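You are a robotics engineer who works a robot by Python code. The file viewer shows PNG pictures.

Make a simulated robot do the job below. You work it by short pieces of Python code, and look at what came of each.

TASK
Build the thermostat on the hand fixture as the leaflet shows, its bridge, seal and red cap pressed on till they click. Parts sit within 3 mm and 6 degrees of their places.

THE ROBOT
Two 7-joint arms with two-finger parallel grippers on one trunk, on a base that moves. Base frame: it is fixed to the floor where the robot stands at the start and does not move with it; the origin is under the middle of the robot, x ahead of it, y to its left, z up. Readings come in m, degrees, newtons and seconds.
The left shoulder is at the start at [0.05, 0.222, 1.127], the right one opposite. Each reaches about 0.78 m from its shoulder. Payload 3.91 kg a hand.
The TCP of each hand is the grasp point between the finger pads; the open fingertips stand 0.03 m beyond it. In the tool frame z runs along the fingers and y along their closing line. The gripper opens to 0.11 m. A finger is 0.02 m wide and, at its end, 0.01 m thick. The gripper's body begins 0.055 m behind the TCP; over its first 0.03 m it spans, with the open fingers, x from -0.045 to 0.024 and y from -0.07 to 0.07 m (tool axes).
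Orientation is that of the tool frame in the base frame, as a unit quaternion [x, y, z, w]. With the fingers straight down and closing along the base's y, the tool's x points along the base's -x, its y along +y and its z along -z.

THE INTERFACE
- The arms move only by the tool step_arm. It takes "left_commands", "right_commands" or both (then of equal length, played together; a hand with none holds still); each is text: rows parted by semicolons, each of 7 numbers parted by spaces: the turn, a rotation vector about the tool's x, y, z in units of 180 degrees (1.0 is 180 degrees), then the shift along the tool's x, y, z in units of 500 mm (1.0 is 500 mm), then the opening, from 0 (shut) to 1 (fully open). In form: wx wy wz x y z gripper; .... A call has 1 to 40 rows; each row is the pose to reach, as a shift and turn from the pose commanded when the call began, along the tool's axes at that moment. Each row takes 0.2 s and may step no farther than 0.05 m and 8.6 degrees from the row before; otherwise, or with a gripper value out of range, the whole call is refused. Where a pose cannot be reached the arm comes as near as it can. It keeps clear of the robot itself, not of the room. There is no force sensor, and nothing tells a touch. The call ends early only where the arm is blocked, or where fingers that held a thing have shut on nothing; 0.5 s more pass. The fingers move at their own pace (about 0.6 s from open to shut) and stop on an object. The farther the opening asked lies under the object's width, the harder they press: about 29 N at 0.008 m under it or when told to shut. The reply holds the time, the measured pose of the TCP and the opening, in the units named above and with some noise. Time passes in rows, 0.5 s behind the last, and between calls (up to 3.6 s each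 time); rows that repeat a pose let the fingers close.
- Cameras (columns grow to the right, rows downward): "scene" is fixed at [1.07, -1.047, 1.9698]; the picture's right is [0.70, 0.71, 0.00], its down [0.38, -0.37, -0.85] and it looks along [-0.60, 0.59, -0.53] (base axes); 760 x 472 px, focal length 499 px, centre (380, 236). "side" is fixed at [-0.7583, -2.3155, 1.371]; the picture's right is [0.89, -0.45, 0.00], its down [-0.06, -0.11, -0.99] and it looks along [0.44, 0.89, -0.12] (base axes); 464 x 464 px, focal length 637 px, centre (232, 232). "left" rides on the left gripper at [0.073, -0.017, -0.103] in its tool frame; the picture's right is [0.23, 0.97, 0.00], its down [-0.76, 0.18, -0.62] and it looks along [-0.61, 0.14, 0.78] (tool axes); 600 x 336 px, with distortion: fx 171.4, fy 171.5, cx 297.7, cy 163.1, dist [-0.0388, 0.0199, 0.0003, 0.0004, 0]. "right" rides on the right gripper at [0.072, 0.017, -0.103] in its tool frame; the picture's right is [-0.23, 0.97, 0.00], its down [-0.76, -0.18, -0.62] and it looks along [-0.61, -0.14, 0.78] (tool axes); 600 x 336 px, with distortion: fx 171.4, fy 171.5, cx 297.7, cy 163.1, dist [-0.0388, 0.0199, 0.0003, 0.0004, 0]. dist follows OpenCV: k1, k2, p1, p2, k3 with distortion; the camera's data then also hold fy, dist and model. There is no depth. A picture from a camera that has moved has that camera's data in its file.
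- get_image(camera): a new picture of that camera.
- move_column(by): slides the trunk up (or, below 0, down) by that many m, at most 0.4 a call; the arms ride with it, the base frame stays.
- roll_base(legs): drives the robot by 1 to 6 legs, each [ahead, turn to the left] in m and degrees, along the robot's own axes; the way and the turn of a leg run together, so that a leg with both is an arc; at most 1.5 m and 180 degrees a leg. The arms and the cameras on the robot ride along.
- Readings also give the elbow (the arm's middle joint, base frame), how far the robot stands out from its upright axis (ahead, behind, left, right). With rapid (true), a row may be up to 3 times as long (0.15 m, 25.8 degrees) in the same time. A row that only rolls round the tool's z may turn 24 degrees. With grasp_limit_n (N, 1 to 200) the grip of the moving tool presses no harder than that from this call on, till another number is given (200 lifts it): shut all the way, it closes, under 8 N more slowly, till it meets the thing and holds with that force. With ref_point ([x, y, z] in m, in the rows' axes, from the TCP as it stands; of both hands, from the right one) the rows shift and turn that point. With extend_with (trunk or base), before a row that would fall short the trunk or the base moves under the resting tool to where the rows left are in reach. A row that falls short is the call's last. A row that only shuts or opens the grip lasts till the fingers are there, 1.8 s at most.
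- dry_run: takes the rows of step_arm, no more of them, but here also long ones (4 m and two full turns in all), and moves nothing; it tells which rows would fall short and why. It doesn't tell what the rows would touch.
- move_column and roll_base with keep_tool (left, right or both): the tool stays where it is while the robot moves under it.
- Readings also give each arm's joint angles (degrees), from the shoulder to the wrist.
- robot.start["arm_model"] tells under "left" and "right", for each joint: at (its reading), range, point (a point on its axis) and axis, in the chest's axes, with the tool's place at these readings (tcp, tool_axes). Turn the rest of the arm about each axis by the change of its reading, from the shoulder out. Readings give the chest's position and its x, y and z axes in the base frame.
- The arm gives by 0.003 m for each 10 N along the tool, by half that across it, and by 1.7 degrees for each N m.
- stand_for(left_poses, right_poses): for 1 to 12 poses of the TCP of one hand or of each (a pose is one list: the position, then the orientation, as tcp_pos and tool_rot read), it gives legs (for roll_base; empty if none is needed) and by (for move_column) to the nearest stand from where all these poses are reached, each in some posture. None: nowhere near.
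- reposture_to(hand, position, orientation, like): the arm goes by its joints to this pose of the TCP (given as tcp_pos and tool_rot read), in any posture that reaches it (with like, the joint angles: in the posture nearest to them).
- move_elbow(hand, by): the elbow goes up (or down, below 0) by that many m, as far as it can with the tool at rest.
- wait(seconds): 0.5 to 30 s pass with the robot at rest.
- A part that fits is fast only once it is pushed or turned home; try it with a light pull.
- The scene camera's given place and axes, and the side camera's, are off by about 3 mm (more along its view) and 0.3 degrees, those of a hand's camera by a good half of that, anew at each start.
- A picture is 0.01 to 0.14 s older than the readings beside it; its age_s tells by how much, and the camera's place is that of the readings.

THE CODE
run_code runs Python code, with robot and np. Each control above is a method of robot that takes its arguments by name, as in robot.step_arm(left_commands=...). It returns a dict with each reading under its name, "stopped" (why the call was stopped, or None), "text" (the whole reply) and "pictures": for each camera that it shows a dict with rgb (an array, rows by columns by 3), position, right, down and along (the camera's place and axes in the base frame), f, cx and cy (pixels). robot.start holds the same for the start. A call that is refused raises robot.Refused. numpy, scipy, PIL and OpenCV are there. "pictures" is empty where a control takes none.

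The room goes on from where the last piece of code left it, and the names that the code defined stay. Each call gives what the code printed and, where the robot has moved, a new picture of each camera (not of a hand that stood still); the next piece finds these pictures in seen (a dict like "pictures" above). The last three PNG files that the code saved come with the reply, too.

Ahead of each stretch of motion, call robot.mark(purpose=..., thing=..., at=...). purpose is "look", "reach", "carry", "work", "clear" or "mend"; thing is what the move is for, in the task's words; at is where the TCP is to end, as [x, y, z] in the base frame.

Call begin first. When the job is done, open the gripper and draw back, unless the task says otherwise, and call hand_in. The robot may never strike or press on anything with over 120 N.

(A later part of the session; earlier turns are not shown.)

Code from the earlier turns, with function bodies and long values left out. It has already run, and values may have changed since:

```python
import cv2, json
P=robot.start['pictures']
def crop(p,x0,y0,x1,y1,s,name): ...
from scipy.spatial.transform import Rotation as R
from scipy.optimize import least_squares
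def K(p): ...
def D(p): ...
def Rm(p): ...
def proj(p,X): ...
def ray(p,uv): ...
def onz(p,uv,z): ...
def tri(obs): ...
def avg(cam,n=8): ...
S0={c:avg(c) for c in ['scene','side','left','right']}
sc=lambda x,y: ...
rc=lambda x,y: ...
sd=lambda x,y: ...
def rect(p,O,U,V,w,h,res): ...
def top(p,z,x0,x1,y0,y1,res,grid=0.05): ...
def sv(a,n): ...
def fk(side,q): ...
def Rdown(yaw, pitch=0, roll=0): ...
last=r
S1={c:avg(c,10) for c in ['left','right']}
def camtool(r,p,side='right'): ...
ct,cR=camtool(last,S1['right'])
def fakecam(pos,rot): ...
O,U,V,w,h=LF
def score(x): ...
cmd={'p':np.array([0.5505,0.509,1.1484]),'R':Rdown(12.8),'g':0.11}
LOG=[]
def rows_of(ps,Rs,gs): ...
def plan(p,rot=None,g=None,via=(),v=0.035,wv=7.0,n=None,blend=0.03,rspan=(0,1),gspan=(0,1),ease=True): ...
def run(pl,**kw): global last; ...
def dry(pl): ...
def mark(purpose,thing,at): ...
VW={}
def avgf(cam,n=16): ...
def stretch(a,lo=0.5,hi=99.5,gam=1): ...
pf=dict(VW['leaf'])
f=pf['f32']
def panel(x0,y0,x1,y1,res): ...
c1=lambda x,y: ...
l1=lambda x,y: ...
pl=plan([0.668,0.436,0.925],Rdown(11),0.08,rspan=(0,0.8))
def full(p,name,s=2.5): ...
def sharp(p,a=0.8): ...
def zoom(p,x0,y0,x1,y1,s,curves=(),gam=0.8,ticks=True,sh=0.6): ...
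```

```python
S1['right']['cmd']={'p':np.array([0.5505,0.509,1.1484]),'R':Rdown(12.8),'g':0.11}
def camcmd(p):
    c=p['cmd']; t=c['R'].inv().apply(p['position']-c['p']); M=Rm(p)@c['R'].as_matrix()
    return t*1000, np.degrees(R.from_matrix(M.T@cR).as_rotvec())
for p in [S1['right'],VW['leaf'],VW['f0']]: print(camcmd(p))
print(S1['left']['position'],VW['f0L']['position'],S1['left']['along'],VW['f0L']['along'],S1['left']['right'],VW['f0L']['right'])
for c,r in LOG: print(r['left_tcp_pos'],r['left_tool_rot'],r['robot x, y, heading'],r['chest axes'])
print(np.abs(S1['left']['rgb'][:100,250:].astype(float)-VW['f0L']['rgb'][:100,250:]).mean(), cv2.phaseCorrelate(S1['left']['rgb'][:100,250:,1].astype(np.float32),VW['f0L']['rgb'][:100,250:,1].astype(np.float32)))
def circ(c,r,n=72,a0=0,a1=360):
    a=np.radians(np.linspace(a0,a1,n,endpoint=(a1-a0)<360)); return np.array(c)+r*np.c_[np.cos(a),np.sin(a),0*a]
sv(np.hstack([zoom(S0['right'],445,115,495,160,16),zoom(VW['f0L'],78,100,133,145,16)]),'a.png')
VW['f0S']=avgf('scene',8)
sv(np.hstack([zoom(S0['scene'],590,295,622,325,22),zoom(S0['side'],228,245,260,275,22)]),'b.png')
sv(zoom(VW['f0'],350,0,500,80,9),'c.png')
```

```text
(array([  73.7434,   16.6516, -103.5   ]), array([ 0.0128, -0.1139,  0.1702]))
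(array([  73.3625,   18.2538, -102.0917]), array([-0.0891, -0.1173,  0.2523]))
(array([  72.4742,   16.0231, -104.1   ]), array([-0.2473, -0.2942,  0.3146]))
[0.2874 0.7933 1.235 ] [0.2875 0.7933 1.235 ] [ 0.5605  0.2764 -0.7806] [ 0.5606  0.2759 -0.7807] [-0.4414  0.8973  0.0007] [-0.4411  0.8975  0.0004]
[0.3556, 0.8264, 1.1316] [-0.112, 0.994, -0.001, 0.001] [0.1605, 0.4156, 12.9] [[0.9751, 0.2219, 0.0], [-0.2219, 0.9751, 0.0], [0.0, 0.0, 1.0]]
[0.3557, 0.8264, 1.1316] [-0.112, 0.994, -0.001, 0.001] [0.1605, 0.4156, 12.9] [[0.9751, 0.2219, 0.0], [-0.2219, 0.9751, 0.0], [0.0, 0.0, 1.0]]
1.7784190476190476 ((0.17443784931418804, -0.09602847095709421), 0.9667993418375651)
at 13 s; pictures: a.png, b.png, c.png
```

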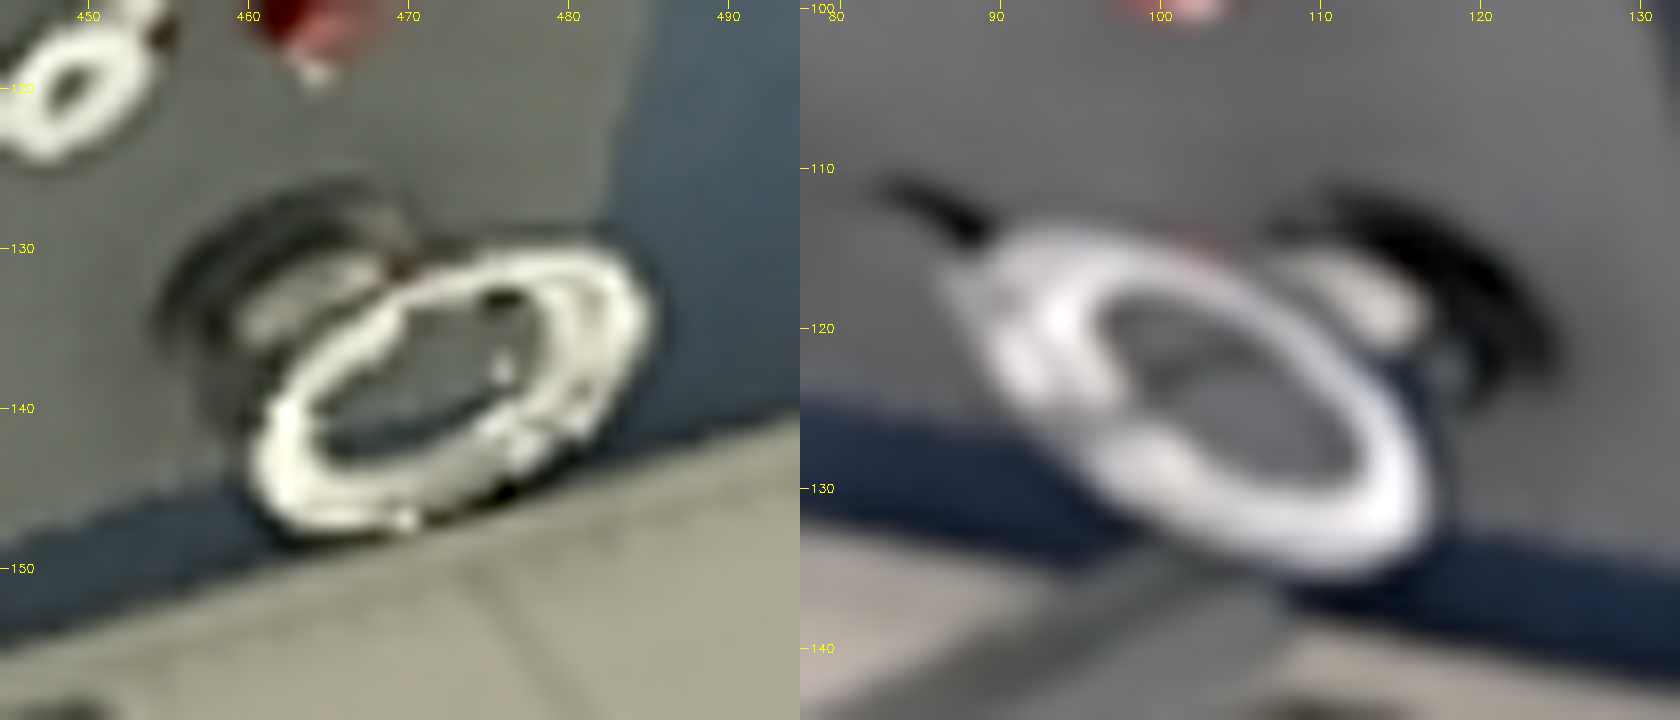

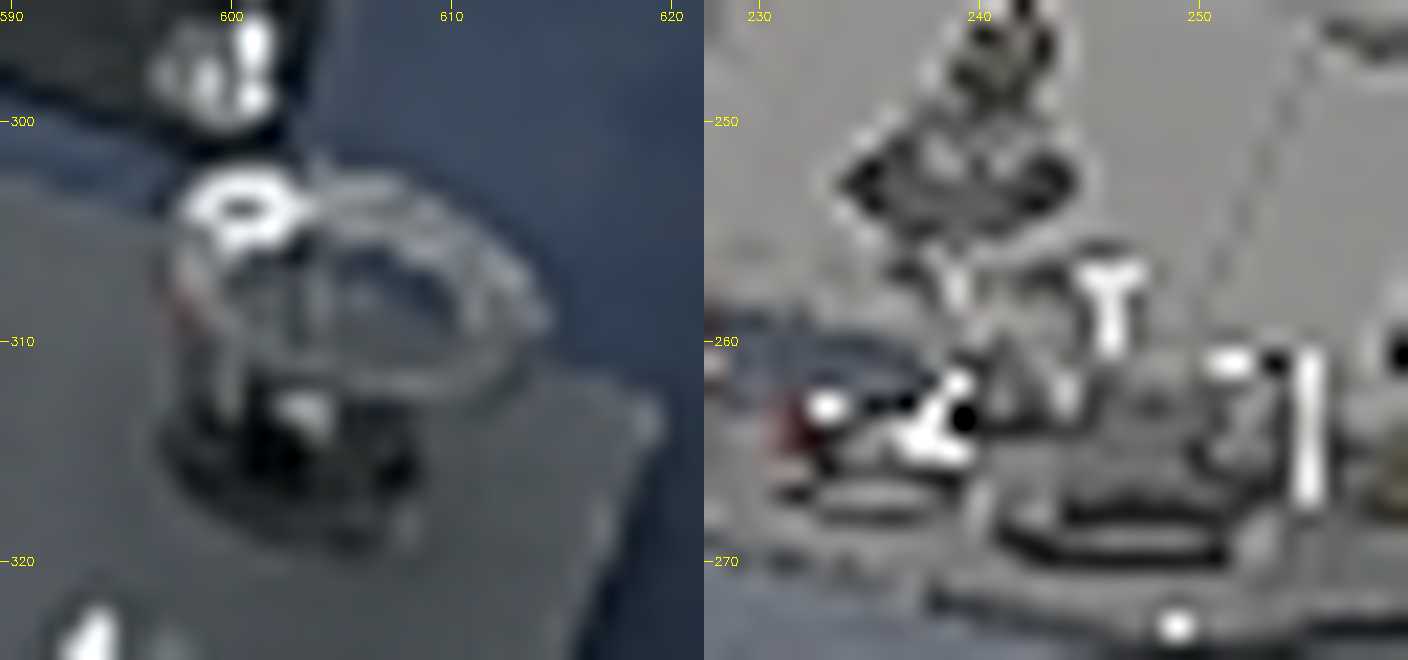

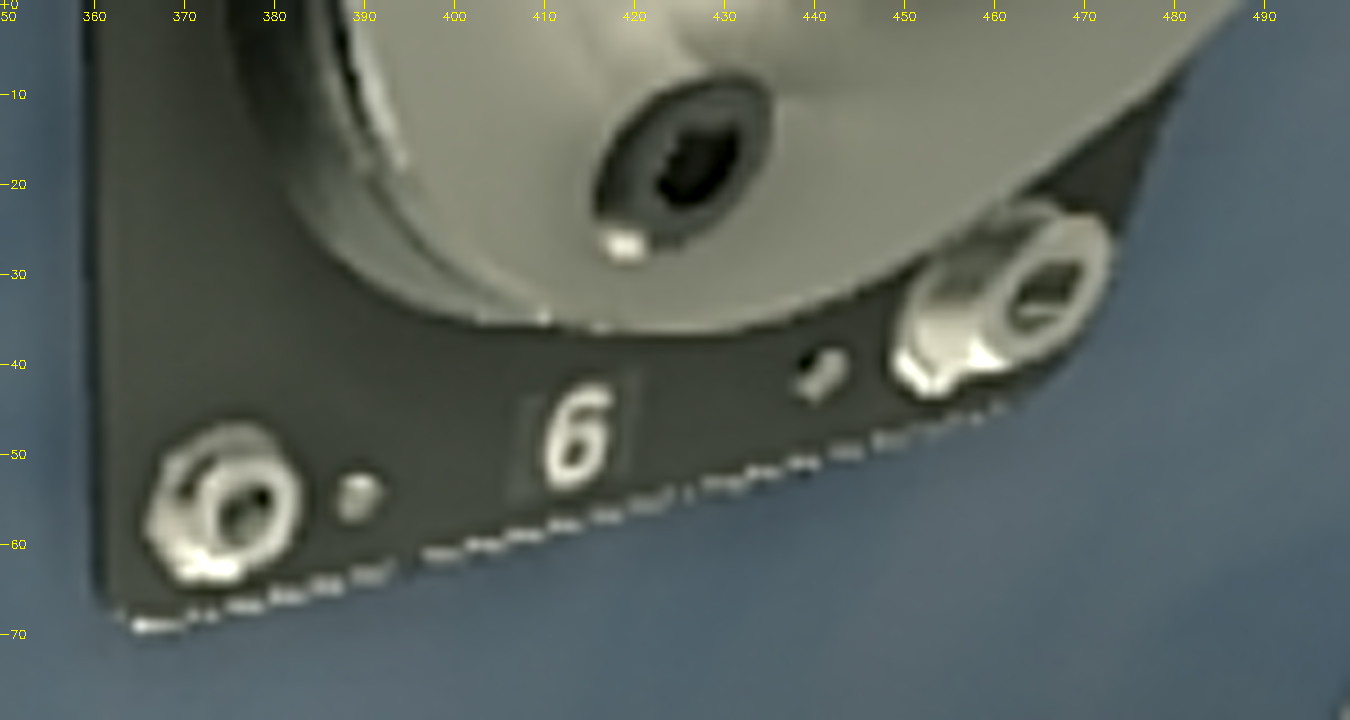

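```python
from scipy.ndimage import map_coordinates, spline_filter
def coef(p):
    if 'sp' not in p:
        f=p['f32'] if 'f32' in p else p['rgb'].astype(np.float32)
        p['sp']=[spline_filter(f[...,k].astype(float),3,mode='nearest') for k in range(3)]
    return p['sp']
def samp(p,uv):
    return np.stack([map_coordinates(c,[uv[...,1],uv[...,0]],order=3,prefilter=False,mode='nearest') for c in coef(p)],-1)
def edges(p,uv,nrm,rng_=2.5,pol=0,thr=5,wt=None):
    # pol>0: brighter along the normal (outside); wt: colour weights
    s=np.arange(-rng_,rng_+1e-6,0.1)
    g=(samp(p,uv[:,None]+(s[None,:,None]+.5)*nrm[:,None])-samp(p,uv[:,None]+(s[None,:,None]-.5)*nrm[:,None]))
    if wt is not None: g=g@np.array(wt,float)*(pol or 1)
    elif pol: g=g.mean(-1)*pol
    else: g=np.sqrt((g**2).mean(-1))
    i=g.argmax(1); m=g.max(1); H,W=p['rgb'].shape[:2]
    e=uv+s[i][:,None]*nrm
    ok=(i>0)&(i<len(s)-1)&(m>thr)&(e[:,0]>1.5)&(e[:,0]<W-2.5)&(e[:,1]>1.5)&(e[:,1]<H-2.5)
    return e,ok,m
def cpts(c,r,a,tilt=(0,0)):
    return np.c_[c[0]+r*np.cos(a),c[1]+r*np.sin(a),c[2]+r*(tilt[0]*np.cos(a)+tilt[1]*np.sin(a))]
def cnorm(p,c,r,a):
    uv=proj(p,cpts(c,r,a)); t=proj(p,cpts(c,r,a+1e-3))-uv; n=np.c_[t[:,1],-t[:,0]]; n/=np.linalg.norm(n,axis=1)[:,None]+1e-12
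    o=proj(p,cpts(c,r*1.01,a))-uv; n*=np.sign((n*o).sum(1))[:,None]; return uv,n
def arcs(A,step=4): return np.radians(np.concatenate([np.arange(a,b,step) for a,b in A]))
def fitc(obs,c,r,free='xyzr',rngs=(3,2,1.2),thr=5,verbose=True,wt=None):
    # obs: list of (picture, polarity, arcs)
    x=np.r_[c,r].astype(float); idx=['xyzr'.index(k) for k in free]
    for rg in rngs:
        E=[]
        for p,pol,A in obs:
            a=arcs(A or [(0,360)]); uv,n=cnorm(p,x[:3],x[3],a); e,ok,m=edges(p,uv,n,rg,pol,thr,wt); E.append((p,a[ok],e[ok],n[ok]))
        def res(y,split=False):
            z=x.copy(); z[idx]=y; o=[((proj(p,cpts(z[:3],z[3],a))-e)*n).sum(1) for p,a,e,n in E]
            return o if split else np.concatenate(o)
        s=least_squares(res,x[idx],loss='cauchy',f_scale=0.3,x_scale=1e-3); x[idx]=s.x
    if verbose: print((x*1000).round(2),[(len(o),round(float(np.median(np.abs(o))),2)) for o in res(s.x,True)])
    return x
f0=VW['f0']
fl=fitc([(f0,-1,None),(S1['right'],-1,None),(S0['right'],-1,None),(VW['f0L'],-1,None)],[0.671,0.436,0.845],0.0265)
for z in(0.842,0.845):
    for p in [f0,S1['right'],S0['right'],VW['f0L']]: fitc([(p,-1,None)],[fl[0],fl[1],z],fl[3],'xyr')
fi=fitc([(f0,1,[(-130,130)])],[fl[0],fl[1],0.841],0.0178,'xyr')
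sv(np.hstack([zoom(f0,262,82,336,150,10,[circ(fl[:3],fl[3]),circ(fi[:3],fi[3])]),zoom(S0['right'],440,100,514,168,10,[circ(fl[:3],fl[3])])]),'a.png')
def tp(p,z,c,hw,res=0.0001,grid=0.01,gam=0.8):
    q=dict(p); q['rgb']=sharp(p,0.6); im=stretch(top(q,z,c[0]-hw,c[0]+hw+1e-9,c[1]-hw,c[1]+hw+1e-9,res,0),0.1,99.9,gam).copy()
    x1,y1=c[0]+hw,c[1]+hw
    for x in np.arange(np.ceil((c[0]-hw)/grid)*grid,x1,grid):
        v=int(round((x1-x)/res)); cv2.putText(im,'%.0f'%(x*1000),(2,v+4),0,0.4,(255,255,0),1)
        for y in np.arange(np.ceil((c[1]-hw)/grid)*grid,y1,grid):
            u=int(round((y1-y)/res)); cv2.circle(im,(u,v),1,(255,255,0),-1); cv2.putText(im,'%.0f'%(y*1000),(u-12,12),0,0.4,(255,255,0),1)
    return im
sv(np.hstack([tp(f0,0.839,fl,0.035),tp(f0,0.817,fl,0.035)]),'b.png')
def fingerpts(pos,rot,g):
    return [np.array(pos)+rot.apply(np.array([[x,s*g/2,z] for z in np.arange(-0.03,0.0301,0.002) for x in(-.01,.01)]+[[x,s*g/2,0.03] for x in np.arange(-.01,.0101,.001)]+[[x,s*g/2,0.0] for x in np.arange(-.01,.0101,.002)])) for s in(-1,1)]
CT=np.array([0.0727,0.0167,-0.1033])
def tcp_of(p):
    rot=R.from_matrix(Rm(p).T@CR); return p['position']-rot.apply(CT),rot
CR=R.from_matrix(np.array([camtool(robot.start,P['right'])[1],cR,camtool(LOG[0][1],VW['leaf'])[1],camtool(LOG[1][1],f0)[1]])).mean().as_matrix(); print(CR)
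sv(zoom(f0,195,100,405,215,7,fingerpts(*tcp_of(f0),0.0787)),'c.png')
```

```text
[673.58 437.25 844.79  27.89] [(27, 0.65), (67, 0.61), (90, 0.14), (90, 0.24)]
[677.96 436.22 842.    28.38] [(90, 0.1)]
[674.96 433.16 842.    28.18] [(90, 0.11)]
[676.06 440.44 842.    28.02] [(89, 0.11)]
[675.82 435.34 842.    28.03] [(88, 0.21)]
[676.61 436.25 845.    27.93] [(90, 0.09)]
[673.51 433.72 845.    27.97] [(90, 0.1)]
[673.55 437.38 845.    27.81] [(89, 0.1)]
[672.82 438.09 845.    27.83] [(88, 0.21)]
[676.16 436.01 841.    19.31] [(65, 0.21)]
[[-0.2275  0.9738  0.0015]
 [-0.7623 -0.1772 -0.6225]
 [-0.6059 -0.1428  0.7826]]
at 13 s; pictures: a.png, b.png, c.png
```

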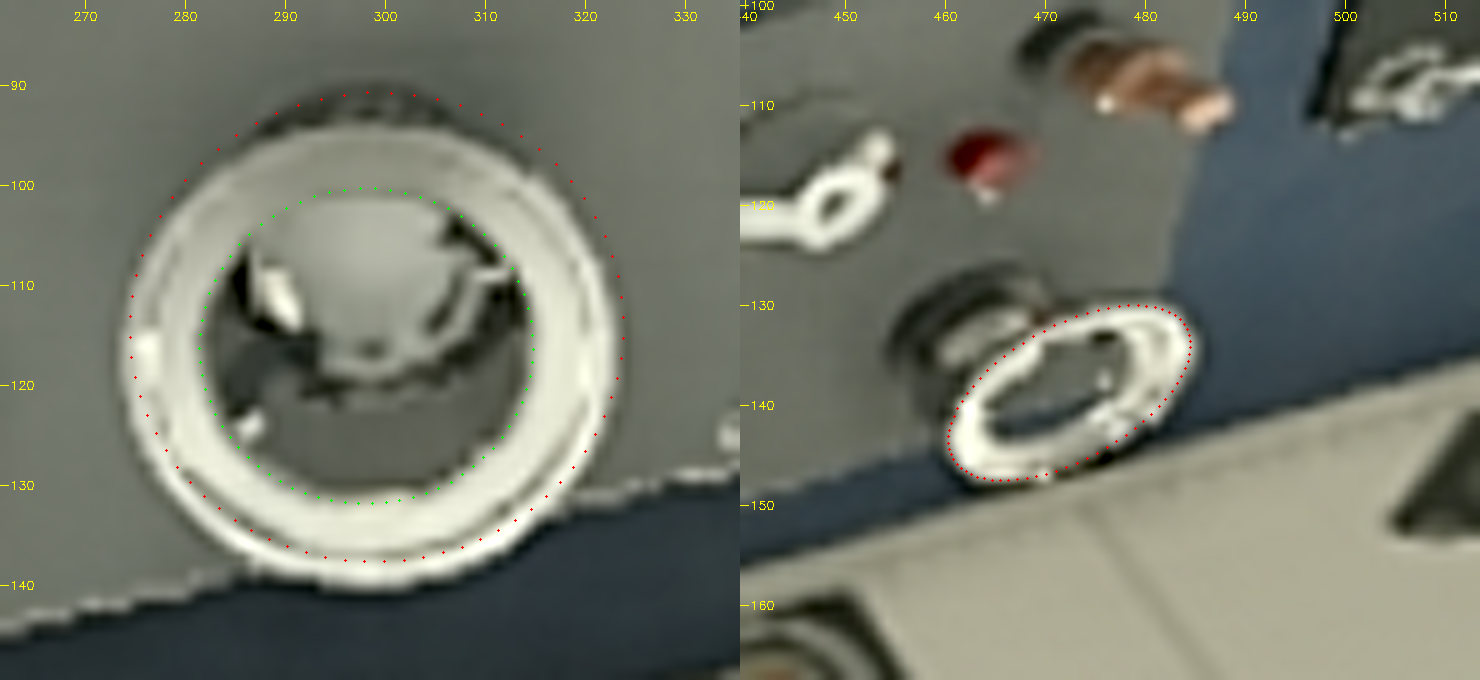

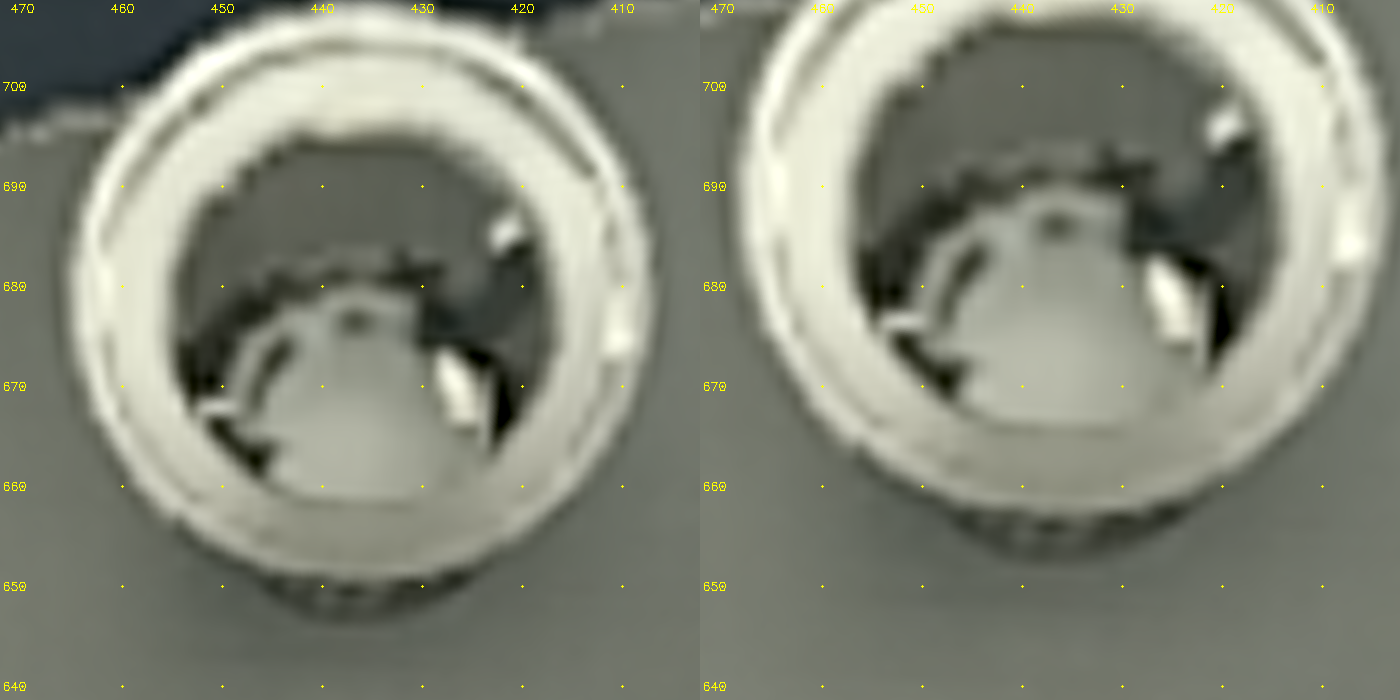

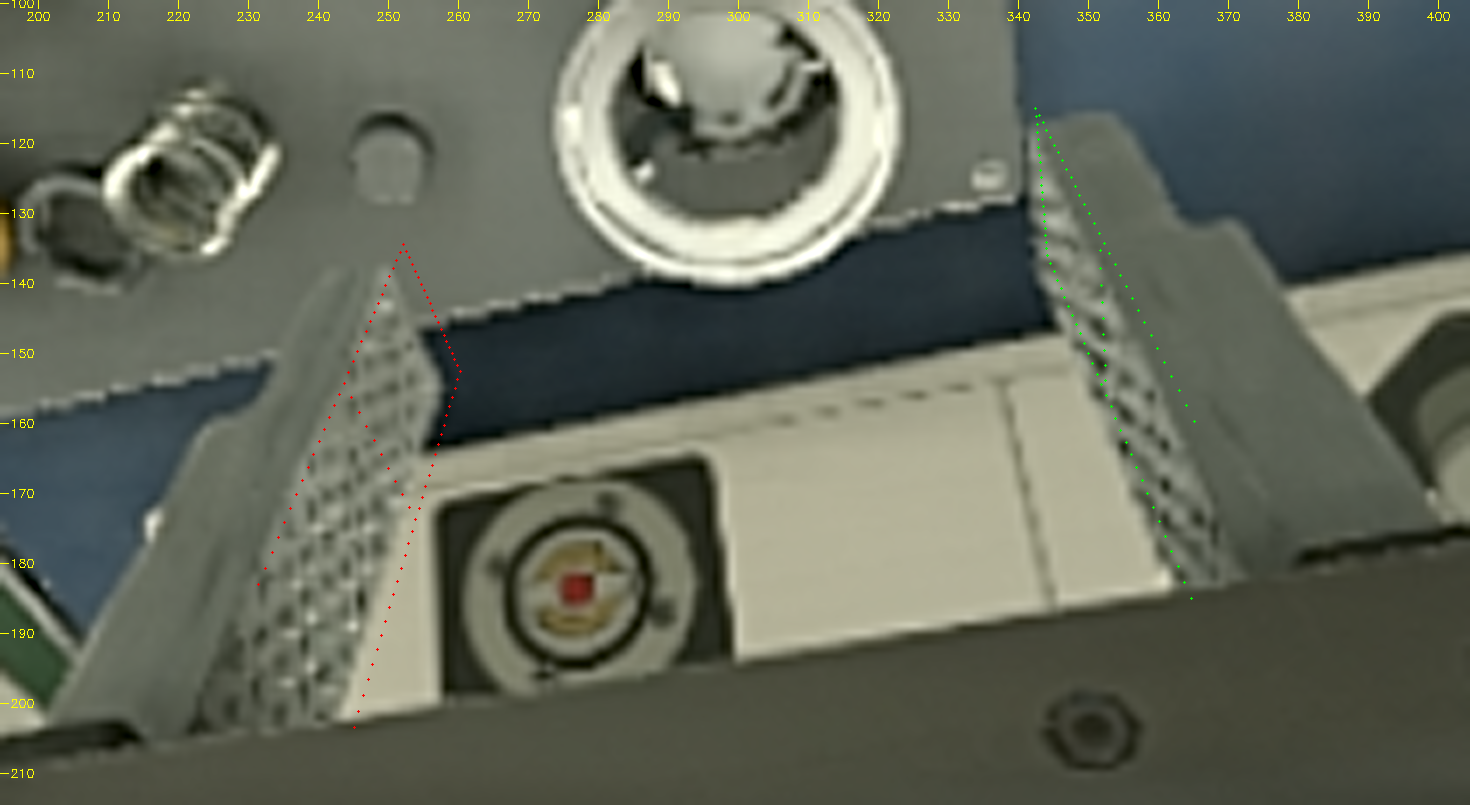

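```python
def toolcam(p,ct,cr=None):
    q=dict(p); coef(p); q['sp']=p['sp']; q['position']=np.array(ct); q['right'],q['down'],q['along']=CR if cr is None else cr; return q
def fsegs(g,hw=0.01,th=0.01):
    o=[]
    for s in(-1,1):
        o+=[([-hw,s*g/2,-0.02],[-hw,s*g/2,0.026]),([-.007,s*g/2,.03],[.007,s*g/2,.03]),([hw,s*(g/2+.002),.03],[hw,s*(g/2+.008),.03]),([hw,s*(g/2+th),.027],[hw,s*(g/2+th),.014])]
    return o
def lpts(a,b,n): return np.linspace(np.array(a,float),np.array(b,float),n)
def lnorm(p,a,b,n):
    X=lpts(a,b,n); uv=proj(p,X); t=proj(p,X+1e-3*(np.array(b)-np.array(a)))-uv; nn=np.c_[t[:,1],-t[:,0]]; return uv,nn/(np.linalg.norm(nn,axis=1)[:,None]+1e-12)
views=[(VW['leaf'],0.11),(S1['right'],0.11),(S0['right'],0.11),(f0,0.0795)]
x=np.r_[CT+[0.0015,0.001,0],0.01,0.01,0,0]
for rg in(2.5,1.5,1.2):
    E=[]
    for j,(p,g) in enumerate(views):
        for k,(a,b) in enumerate(fsegs(g+x[5+(j==3)],x[3],x[4])):
            uv,n=lnorm(toolcam(p,x[:3]),a,b,12); e,ok,m=edges(p,uv,n,rg,0,10); E.append((j,k,ok,e,n))
    def res(x):
        o=[]
        for j,k,ok,e,n in E:
            p,g=views[j]; a,b=fsegs(g+x[5+(j==3)],x[3],x[4])[k]
            o.append(((proj(toolcam(p,x[:3]),lpts(a,b,12))-e)*n).sum(1)[ok])
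        return np.concatenate(o+[(x[:3]-CT)/0.002*0.5,[(x[3]-.01)/.0005*.5,x[5]/.0003]])
    s=least_squares(res,x,loss='soft_l1',f_scale=0.4,x_scale=1e-3); x=s.x; print(x*1000,np.median(np.abs(s.fun)),len(s.fun))
CTF=x[:3]
sv(np.vstack([zoom(toolcam(p,CTF),195,100,405,200,7,[np.vstack([lpts(a,b,12) for a,b in fsegs(g+x[5+(j==1)],x[3],x[4])])]) for j,(p,g) in enumerate([views[0],views[3]])]),'a.png')
rot=tcp_of(f0)[1]; t=f0['position']-rot.apply(CTF); print('tcp by camera',t,'rot',np.degrees((rot*cmd['R'].inv()).as_rotvec()),'tip',t+rot.apply([0,0,.02]))
```

```text
[  73.029    18.3631 -100.6059    9.4462    9.6795    0.01     -0.2181] 0.31416325995020583 298
[  73.0904   18.5084 -100.8091    9.481     9.7446    0.0089   -0.0592] 0.25205604932012765 282
[  73.0836   18.5219 -100.8246    9.4993    9.6932    0.0089   -0.0368] 0.2447803061963474 278
tcp by camera [0.6695 0.4341 0.9286] rot [ 0.3278 -0.2294 -0.1132] tip [0.6696 0.4342 0.9086]
at 13 s; pictures: a.png
```

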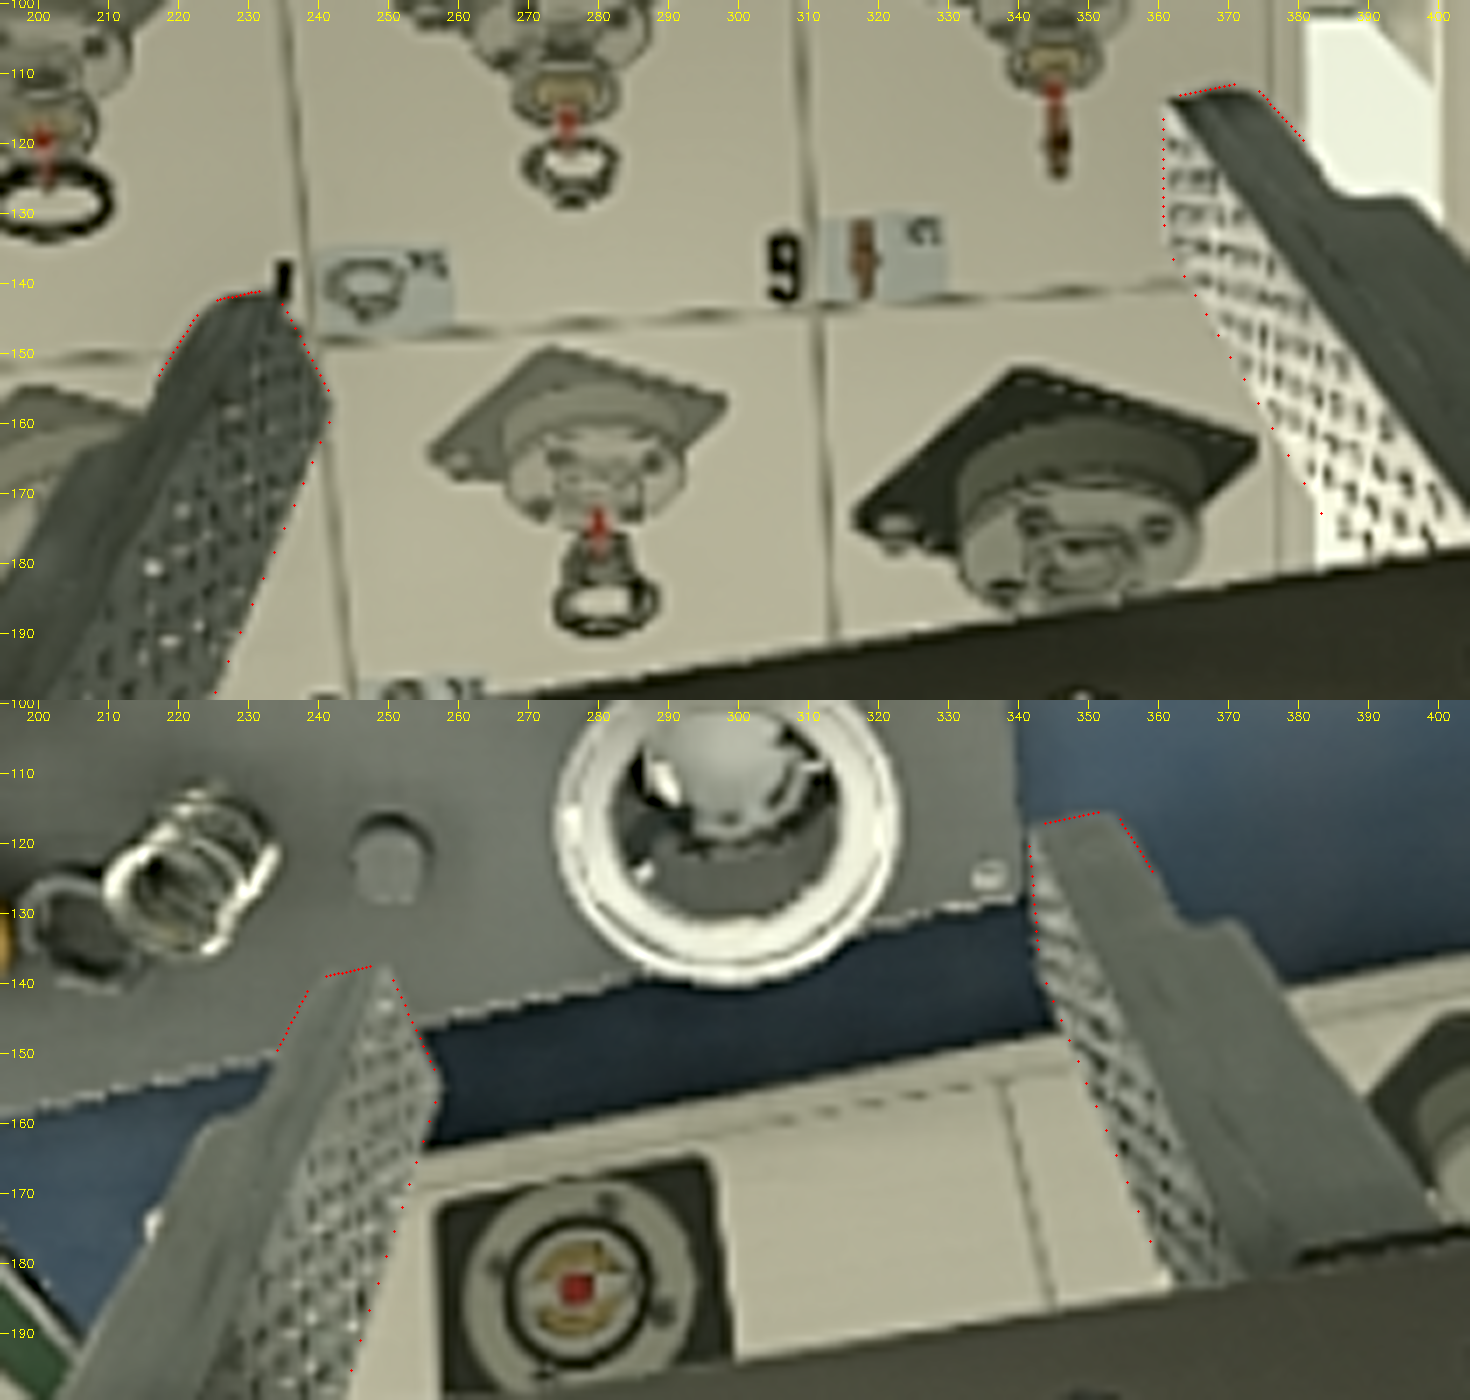

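```python
TIP=CTF-np.array([0,0,0.03])
def tip_of(p):
    rot=R.from_matrix(Rm(p).T@CR); return p['position']-rot.apply(TIP),rot
tgt=[0.675,0.438,0.862]
mark('reach','thermostat frame',tgt)
run(plan(tgt,g=0.07,via=[[0.675,0.438,0.895]],v=0.018))
f1=VW['f1']=avgf('right'); print(camcmd(f1),tip_of(f1)[0])
fl1=fitc([(f1,-1,[(-50,50),(130,230)])],[0.6766,0.4362,0.845],0.028,'xyr')
sv(zoom(f1,240,100,360,200,11,[circ(fl1[:3],fl1[3])]),'a.png')
sv(zoom(f1,100,110,260,200,9),'b.png')
```

```text
t 14.7 stopped None cmd [0.675 0.438 0.862] err mm [-1.5  0.3 -0.5] rot err [ 0.24 -0.09 -0.09] gap 0.069 q [84.0, 22.4, -95.5, 77.2, -93.7, 81.1, -122.7] chest [0.1587, 0.4167, 1.1283]
(array([  73.1287,   17.3728, -102.8   ]), array([-0.1679, -0.2069,  0.3154])) [0.6755 0.4372 0.8342]
[676.71 437.32 845.    27.24] [(40, 0.13)]
at 15 s; pictures: scene, right, side, a.png, b.png
```

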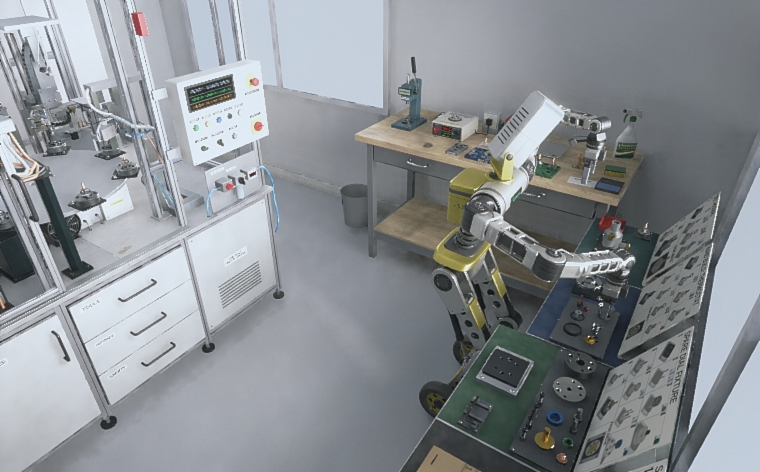

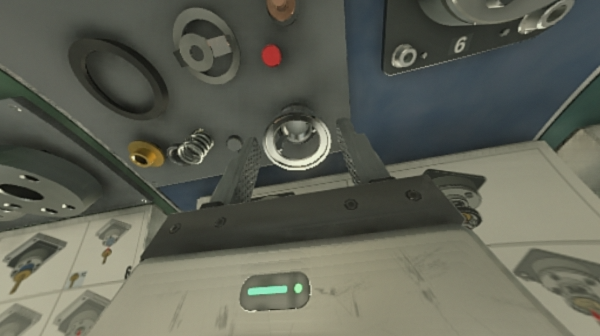

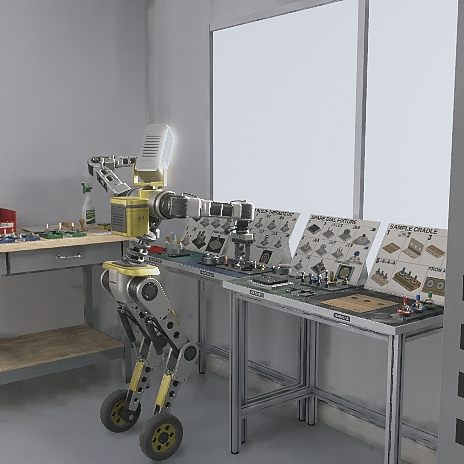

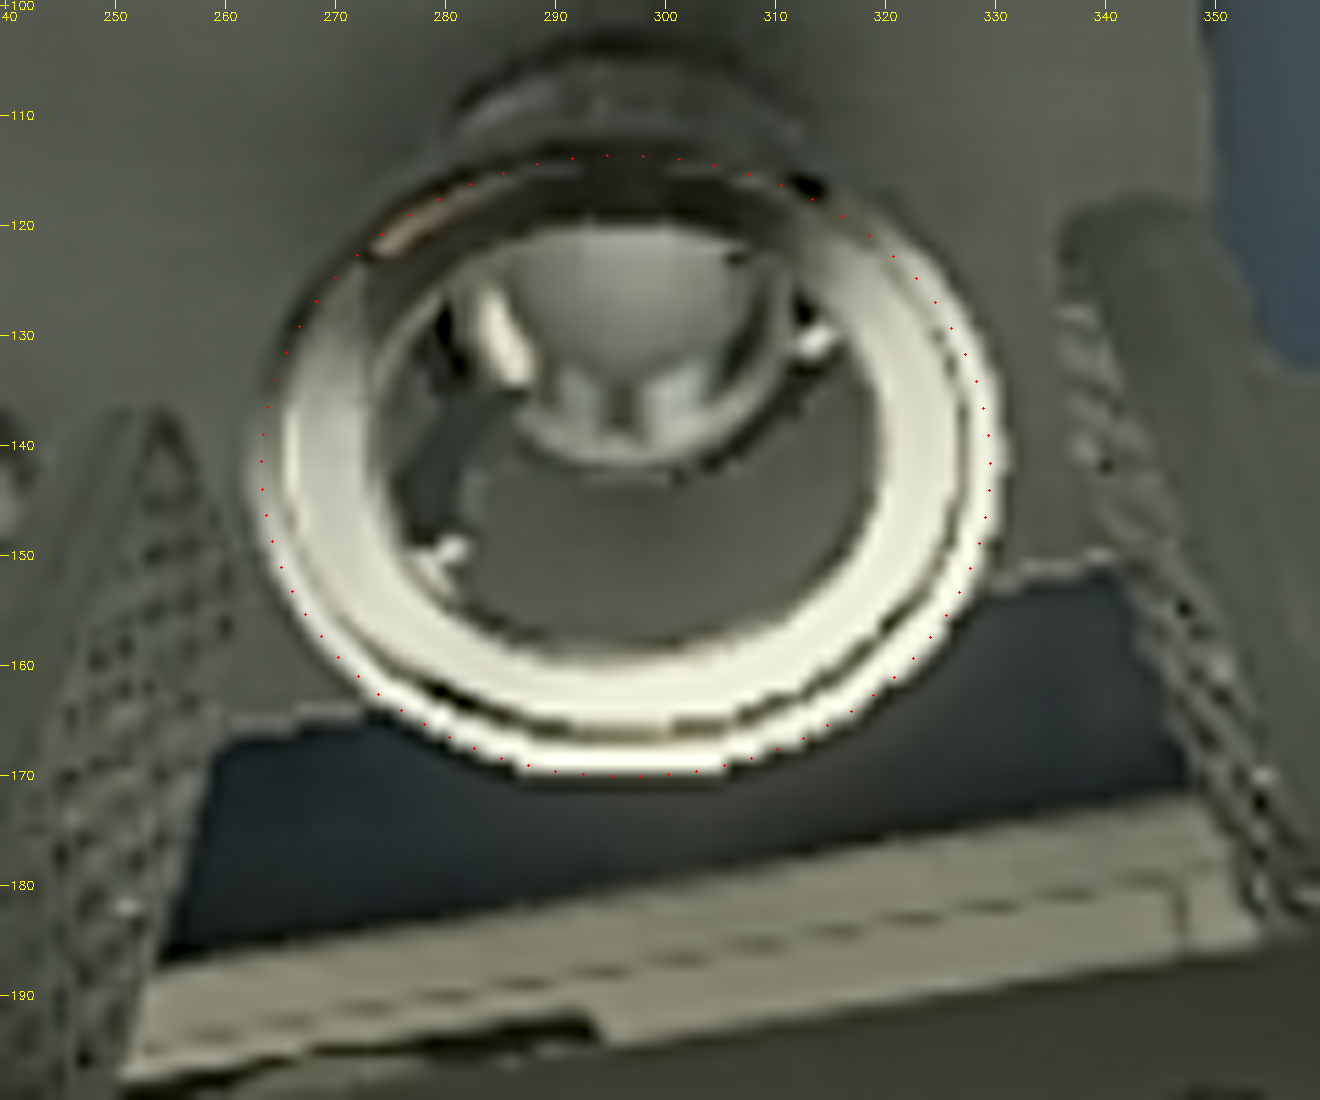

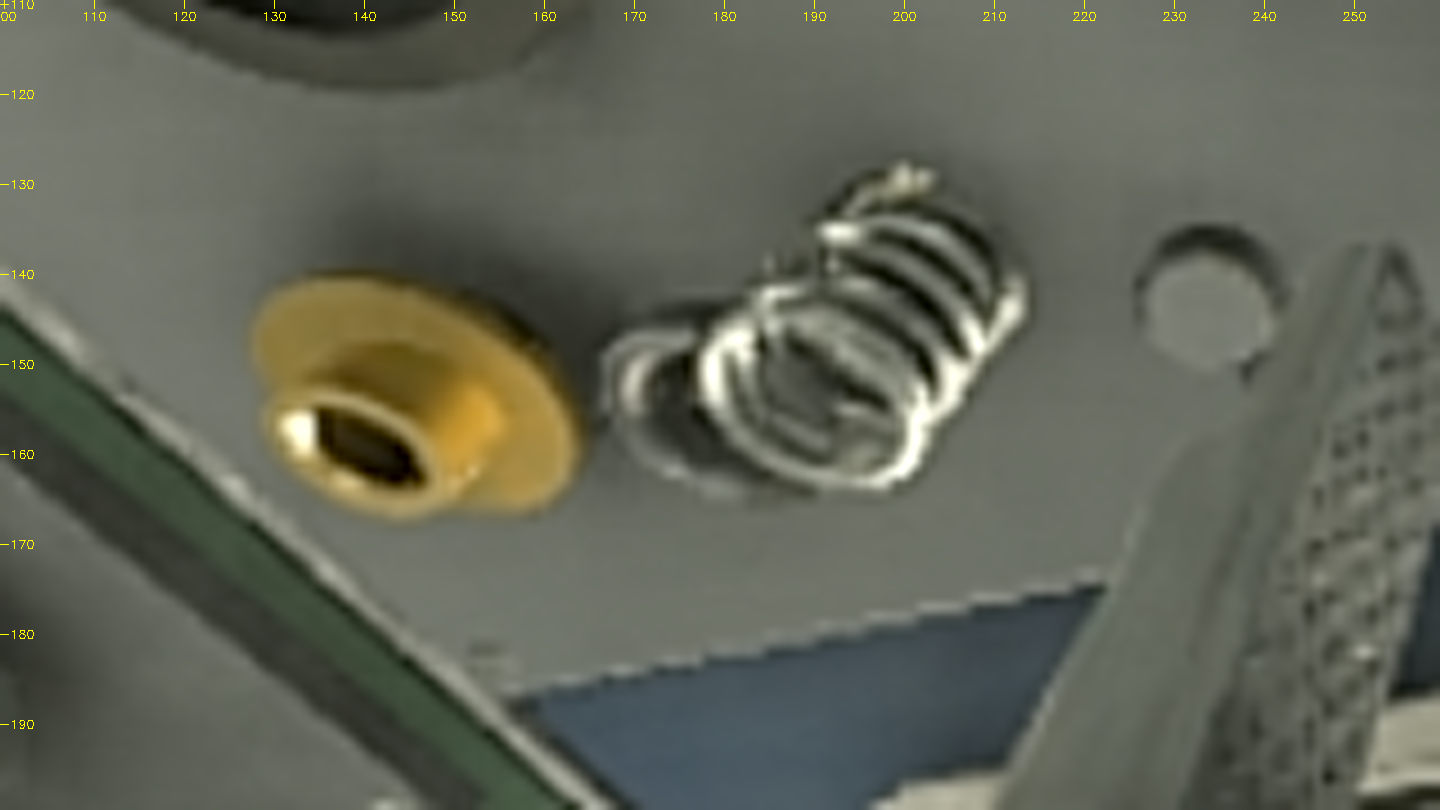

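```python
fl1=fitc([(f1,-1,[(-105,115)])],[0.6760,0.4373,0.845],0.028,'xyr')
def hold(g,n=1): return [cmd['p'].copy()]*n,[cmd['R']]*n,[g]*n
run(hold(0.0),grasp_limit_n=20)
f2=VW['f2']=avgf('right'); print(camcmd(f2),tip_of(f2)[0])
fl2=fitc([(f2,-1,[(-105,115)])],fl1[:3],fl1[3],'xyr')
sv(zoom(f2,240,100,360,200,11,[circ(fl2[:3],fl2[3])]),'a.png')
sv(np.hstack([tp(f2,0.839,fl2,0.035,gam=.6),tp(f2,0.820,fl2,0.035,gam=.6)]),'b.png')
```

```text
[675.81 437.26 845.    28.02] [(55, 0.15)]
t 16.1 stopped None cmd [0.675 0.438 0.862] err mm [-1.6  0.3 -0.5] rot err [ 0.24 -0.09 -0.09] gap 0.0532 q [84.0, 22.3, -95.5, 77.2, -93.7, 81.1, -122.6] chest [0.1587, 0.4167, 1.1283]
(array([  73.1287,   17.3728, -102.8   ]), array([-0.1332, -0.2014,  0.3084])) [0.6755 0.4372 0.8342]
[676.3  436.51 845.    27.81] [(48, 0.19)]
at 16 s; pictures: scene, right, side, a.png, b.png
```

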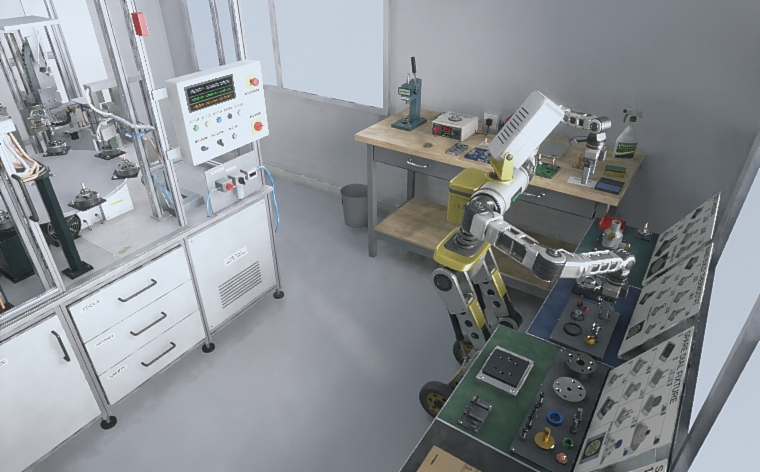

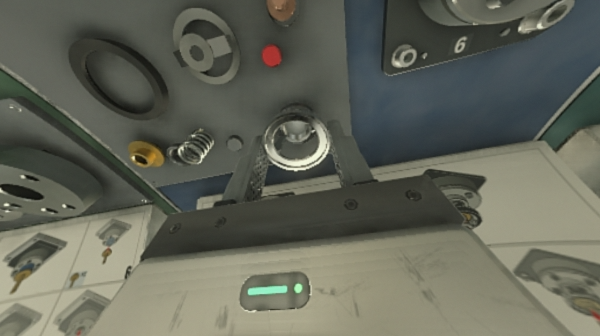

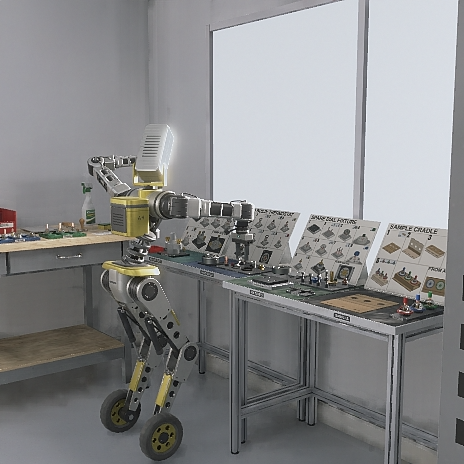

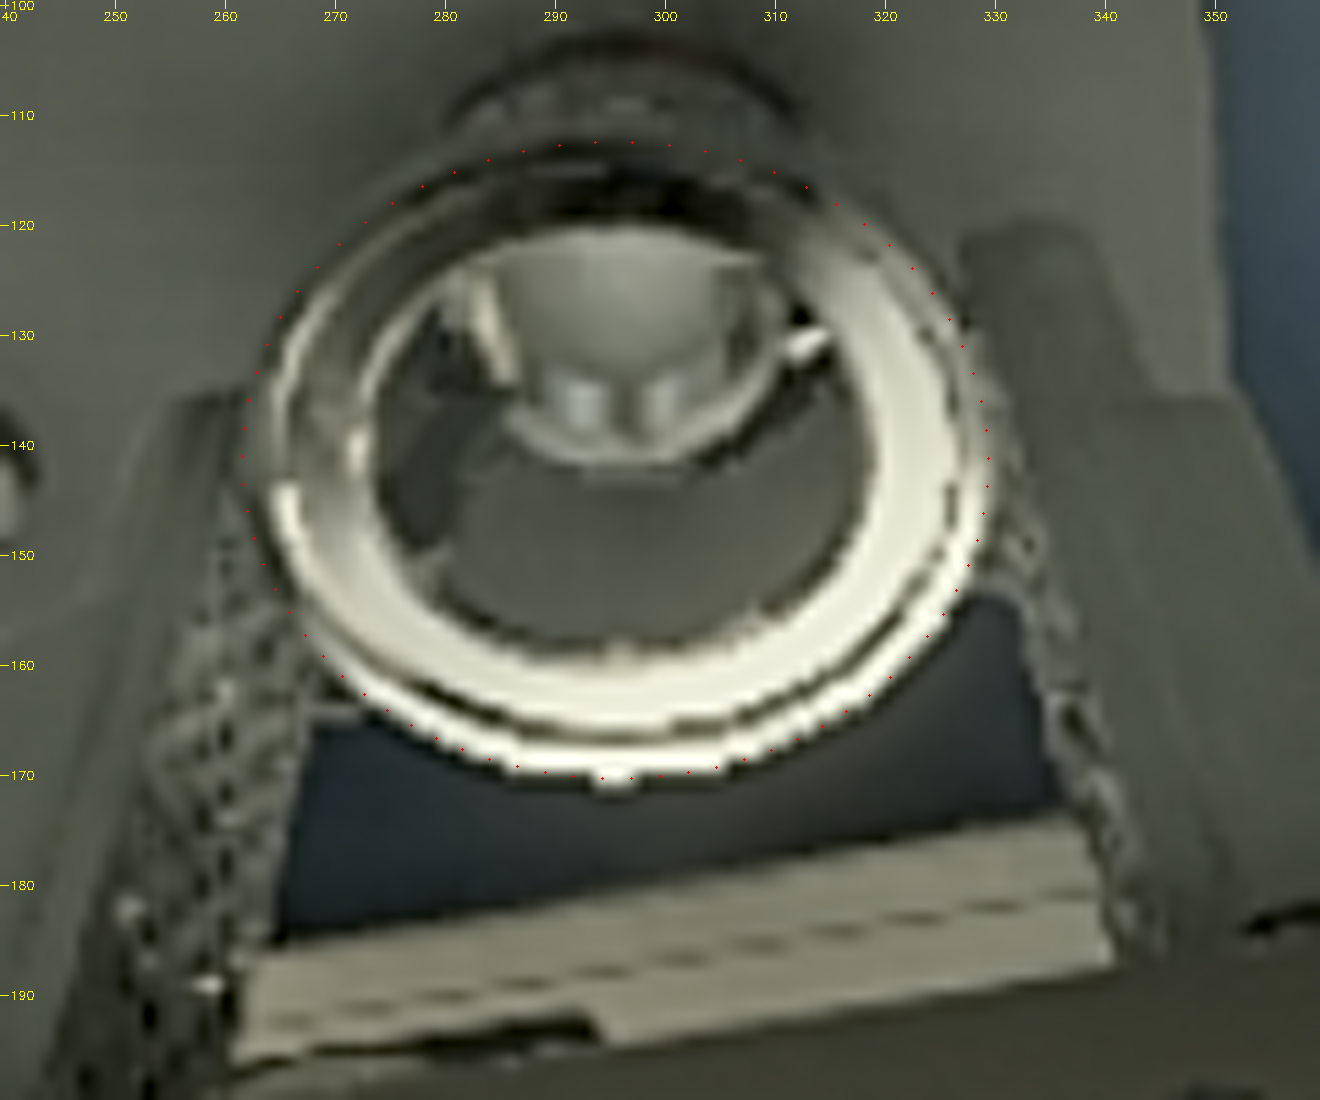

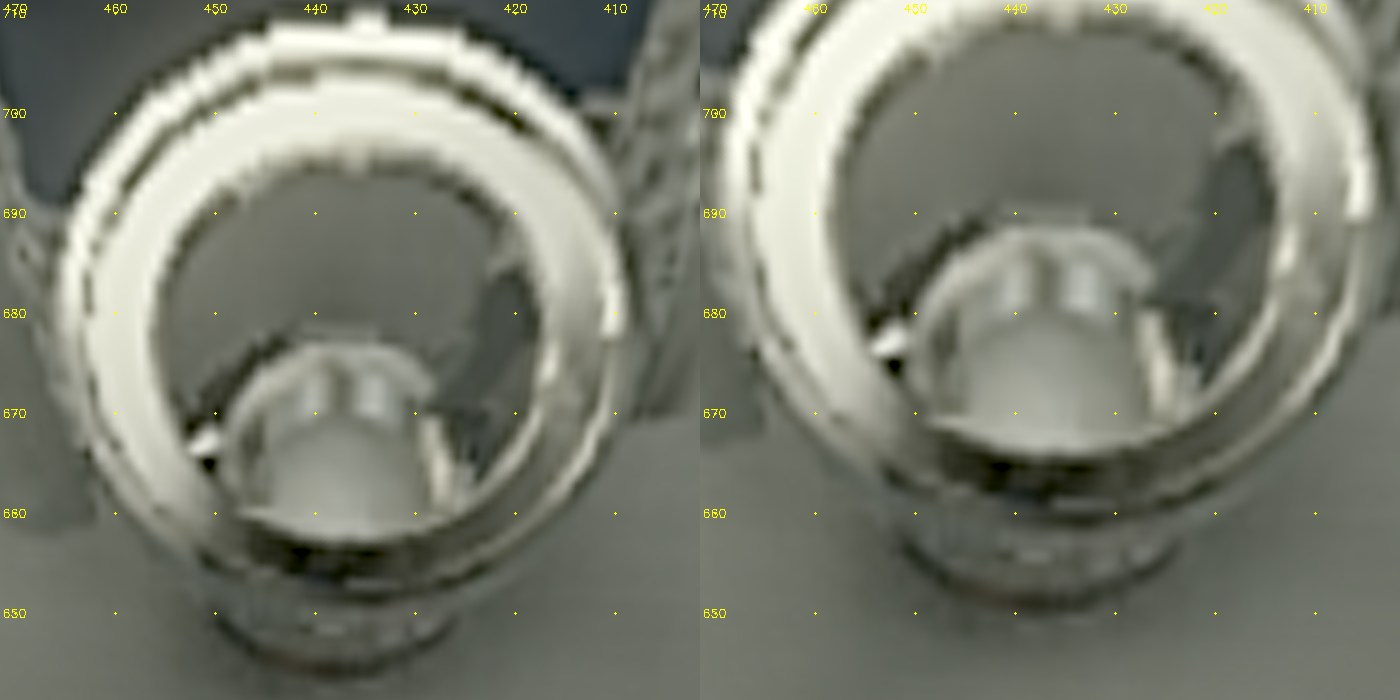

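```python
mark('carry','thermostat frame',[0.556,0.554,0.89])
run(plan([0.588,0.527,0.925],Rdown(1),via=[[0.675,0.438,0.915]],v=0.025,blend=0.025,rspan=(0.25,1)))
f3=VW['f3']=avgf('right'); print(camcmd(f3),tip_of(f3)[0])
sv(zoom(f3,240,100,360,200,11),'a.png')
sv(zoom(f3,250,0,400,130,9),'b.png')
f3L=VW['f3L']=avgf('left',8); sv(zoom(f3L,70,60,200,150,10),'c.png')
```

```text
t 18.3 stopped None cmd [0.588 0.527 0.925] err mm [-0.7  0.4  0.6] rot err [ 0.23  0.12 -0.08] gap 0.0532 q [89.7, 10.9, -91.9, 84.9, -90.1, 87.8, -94.2] chest [0.1587, 0.4166, 1.1283]
(array([  72.8079,   17.3733, -104.7   ]), array([-0.1347,  0.0281,  0.2584])) [0.5882 0.5262 0.8988]
at 18 s; pictures: scene, right, side, a.png, b.png, c.png
```

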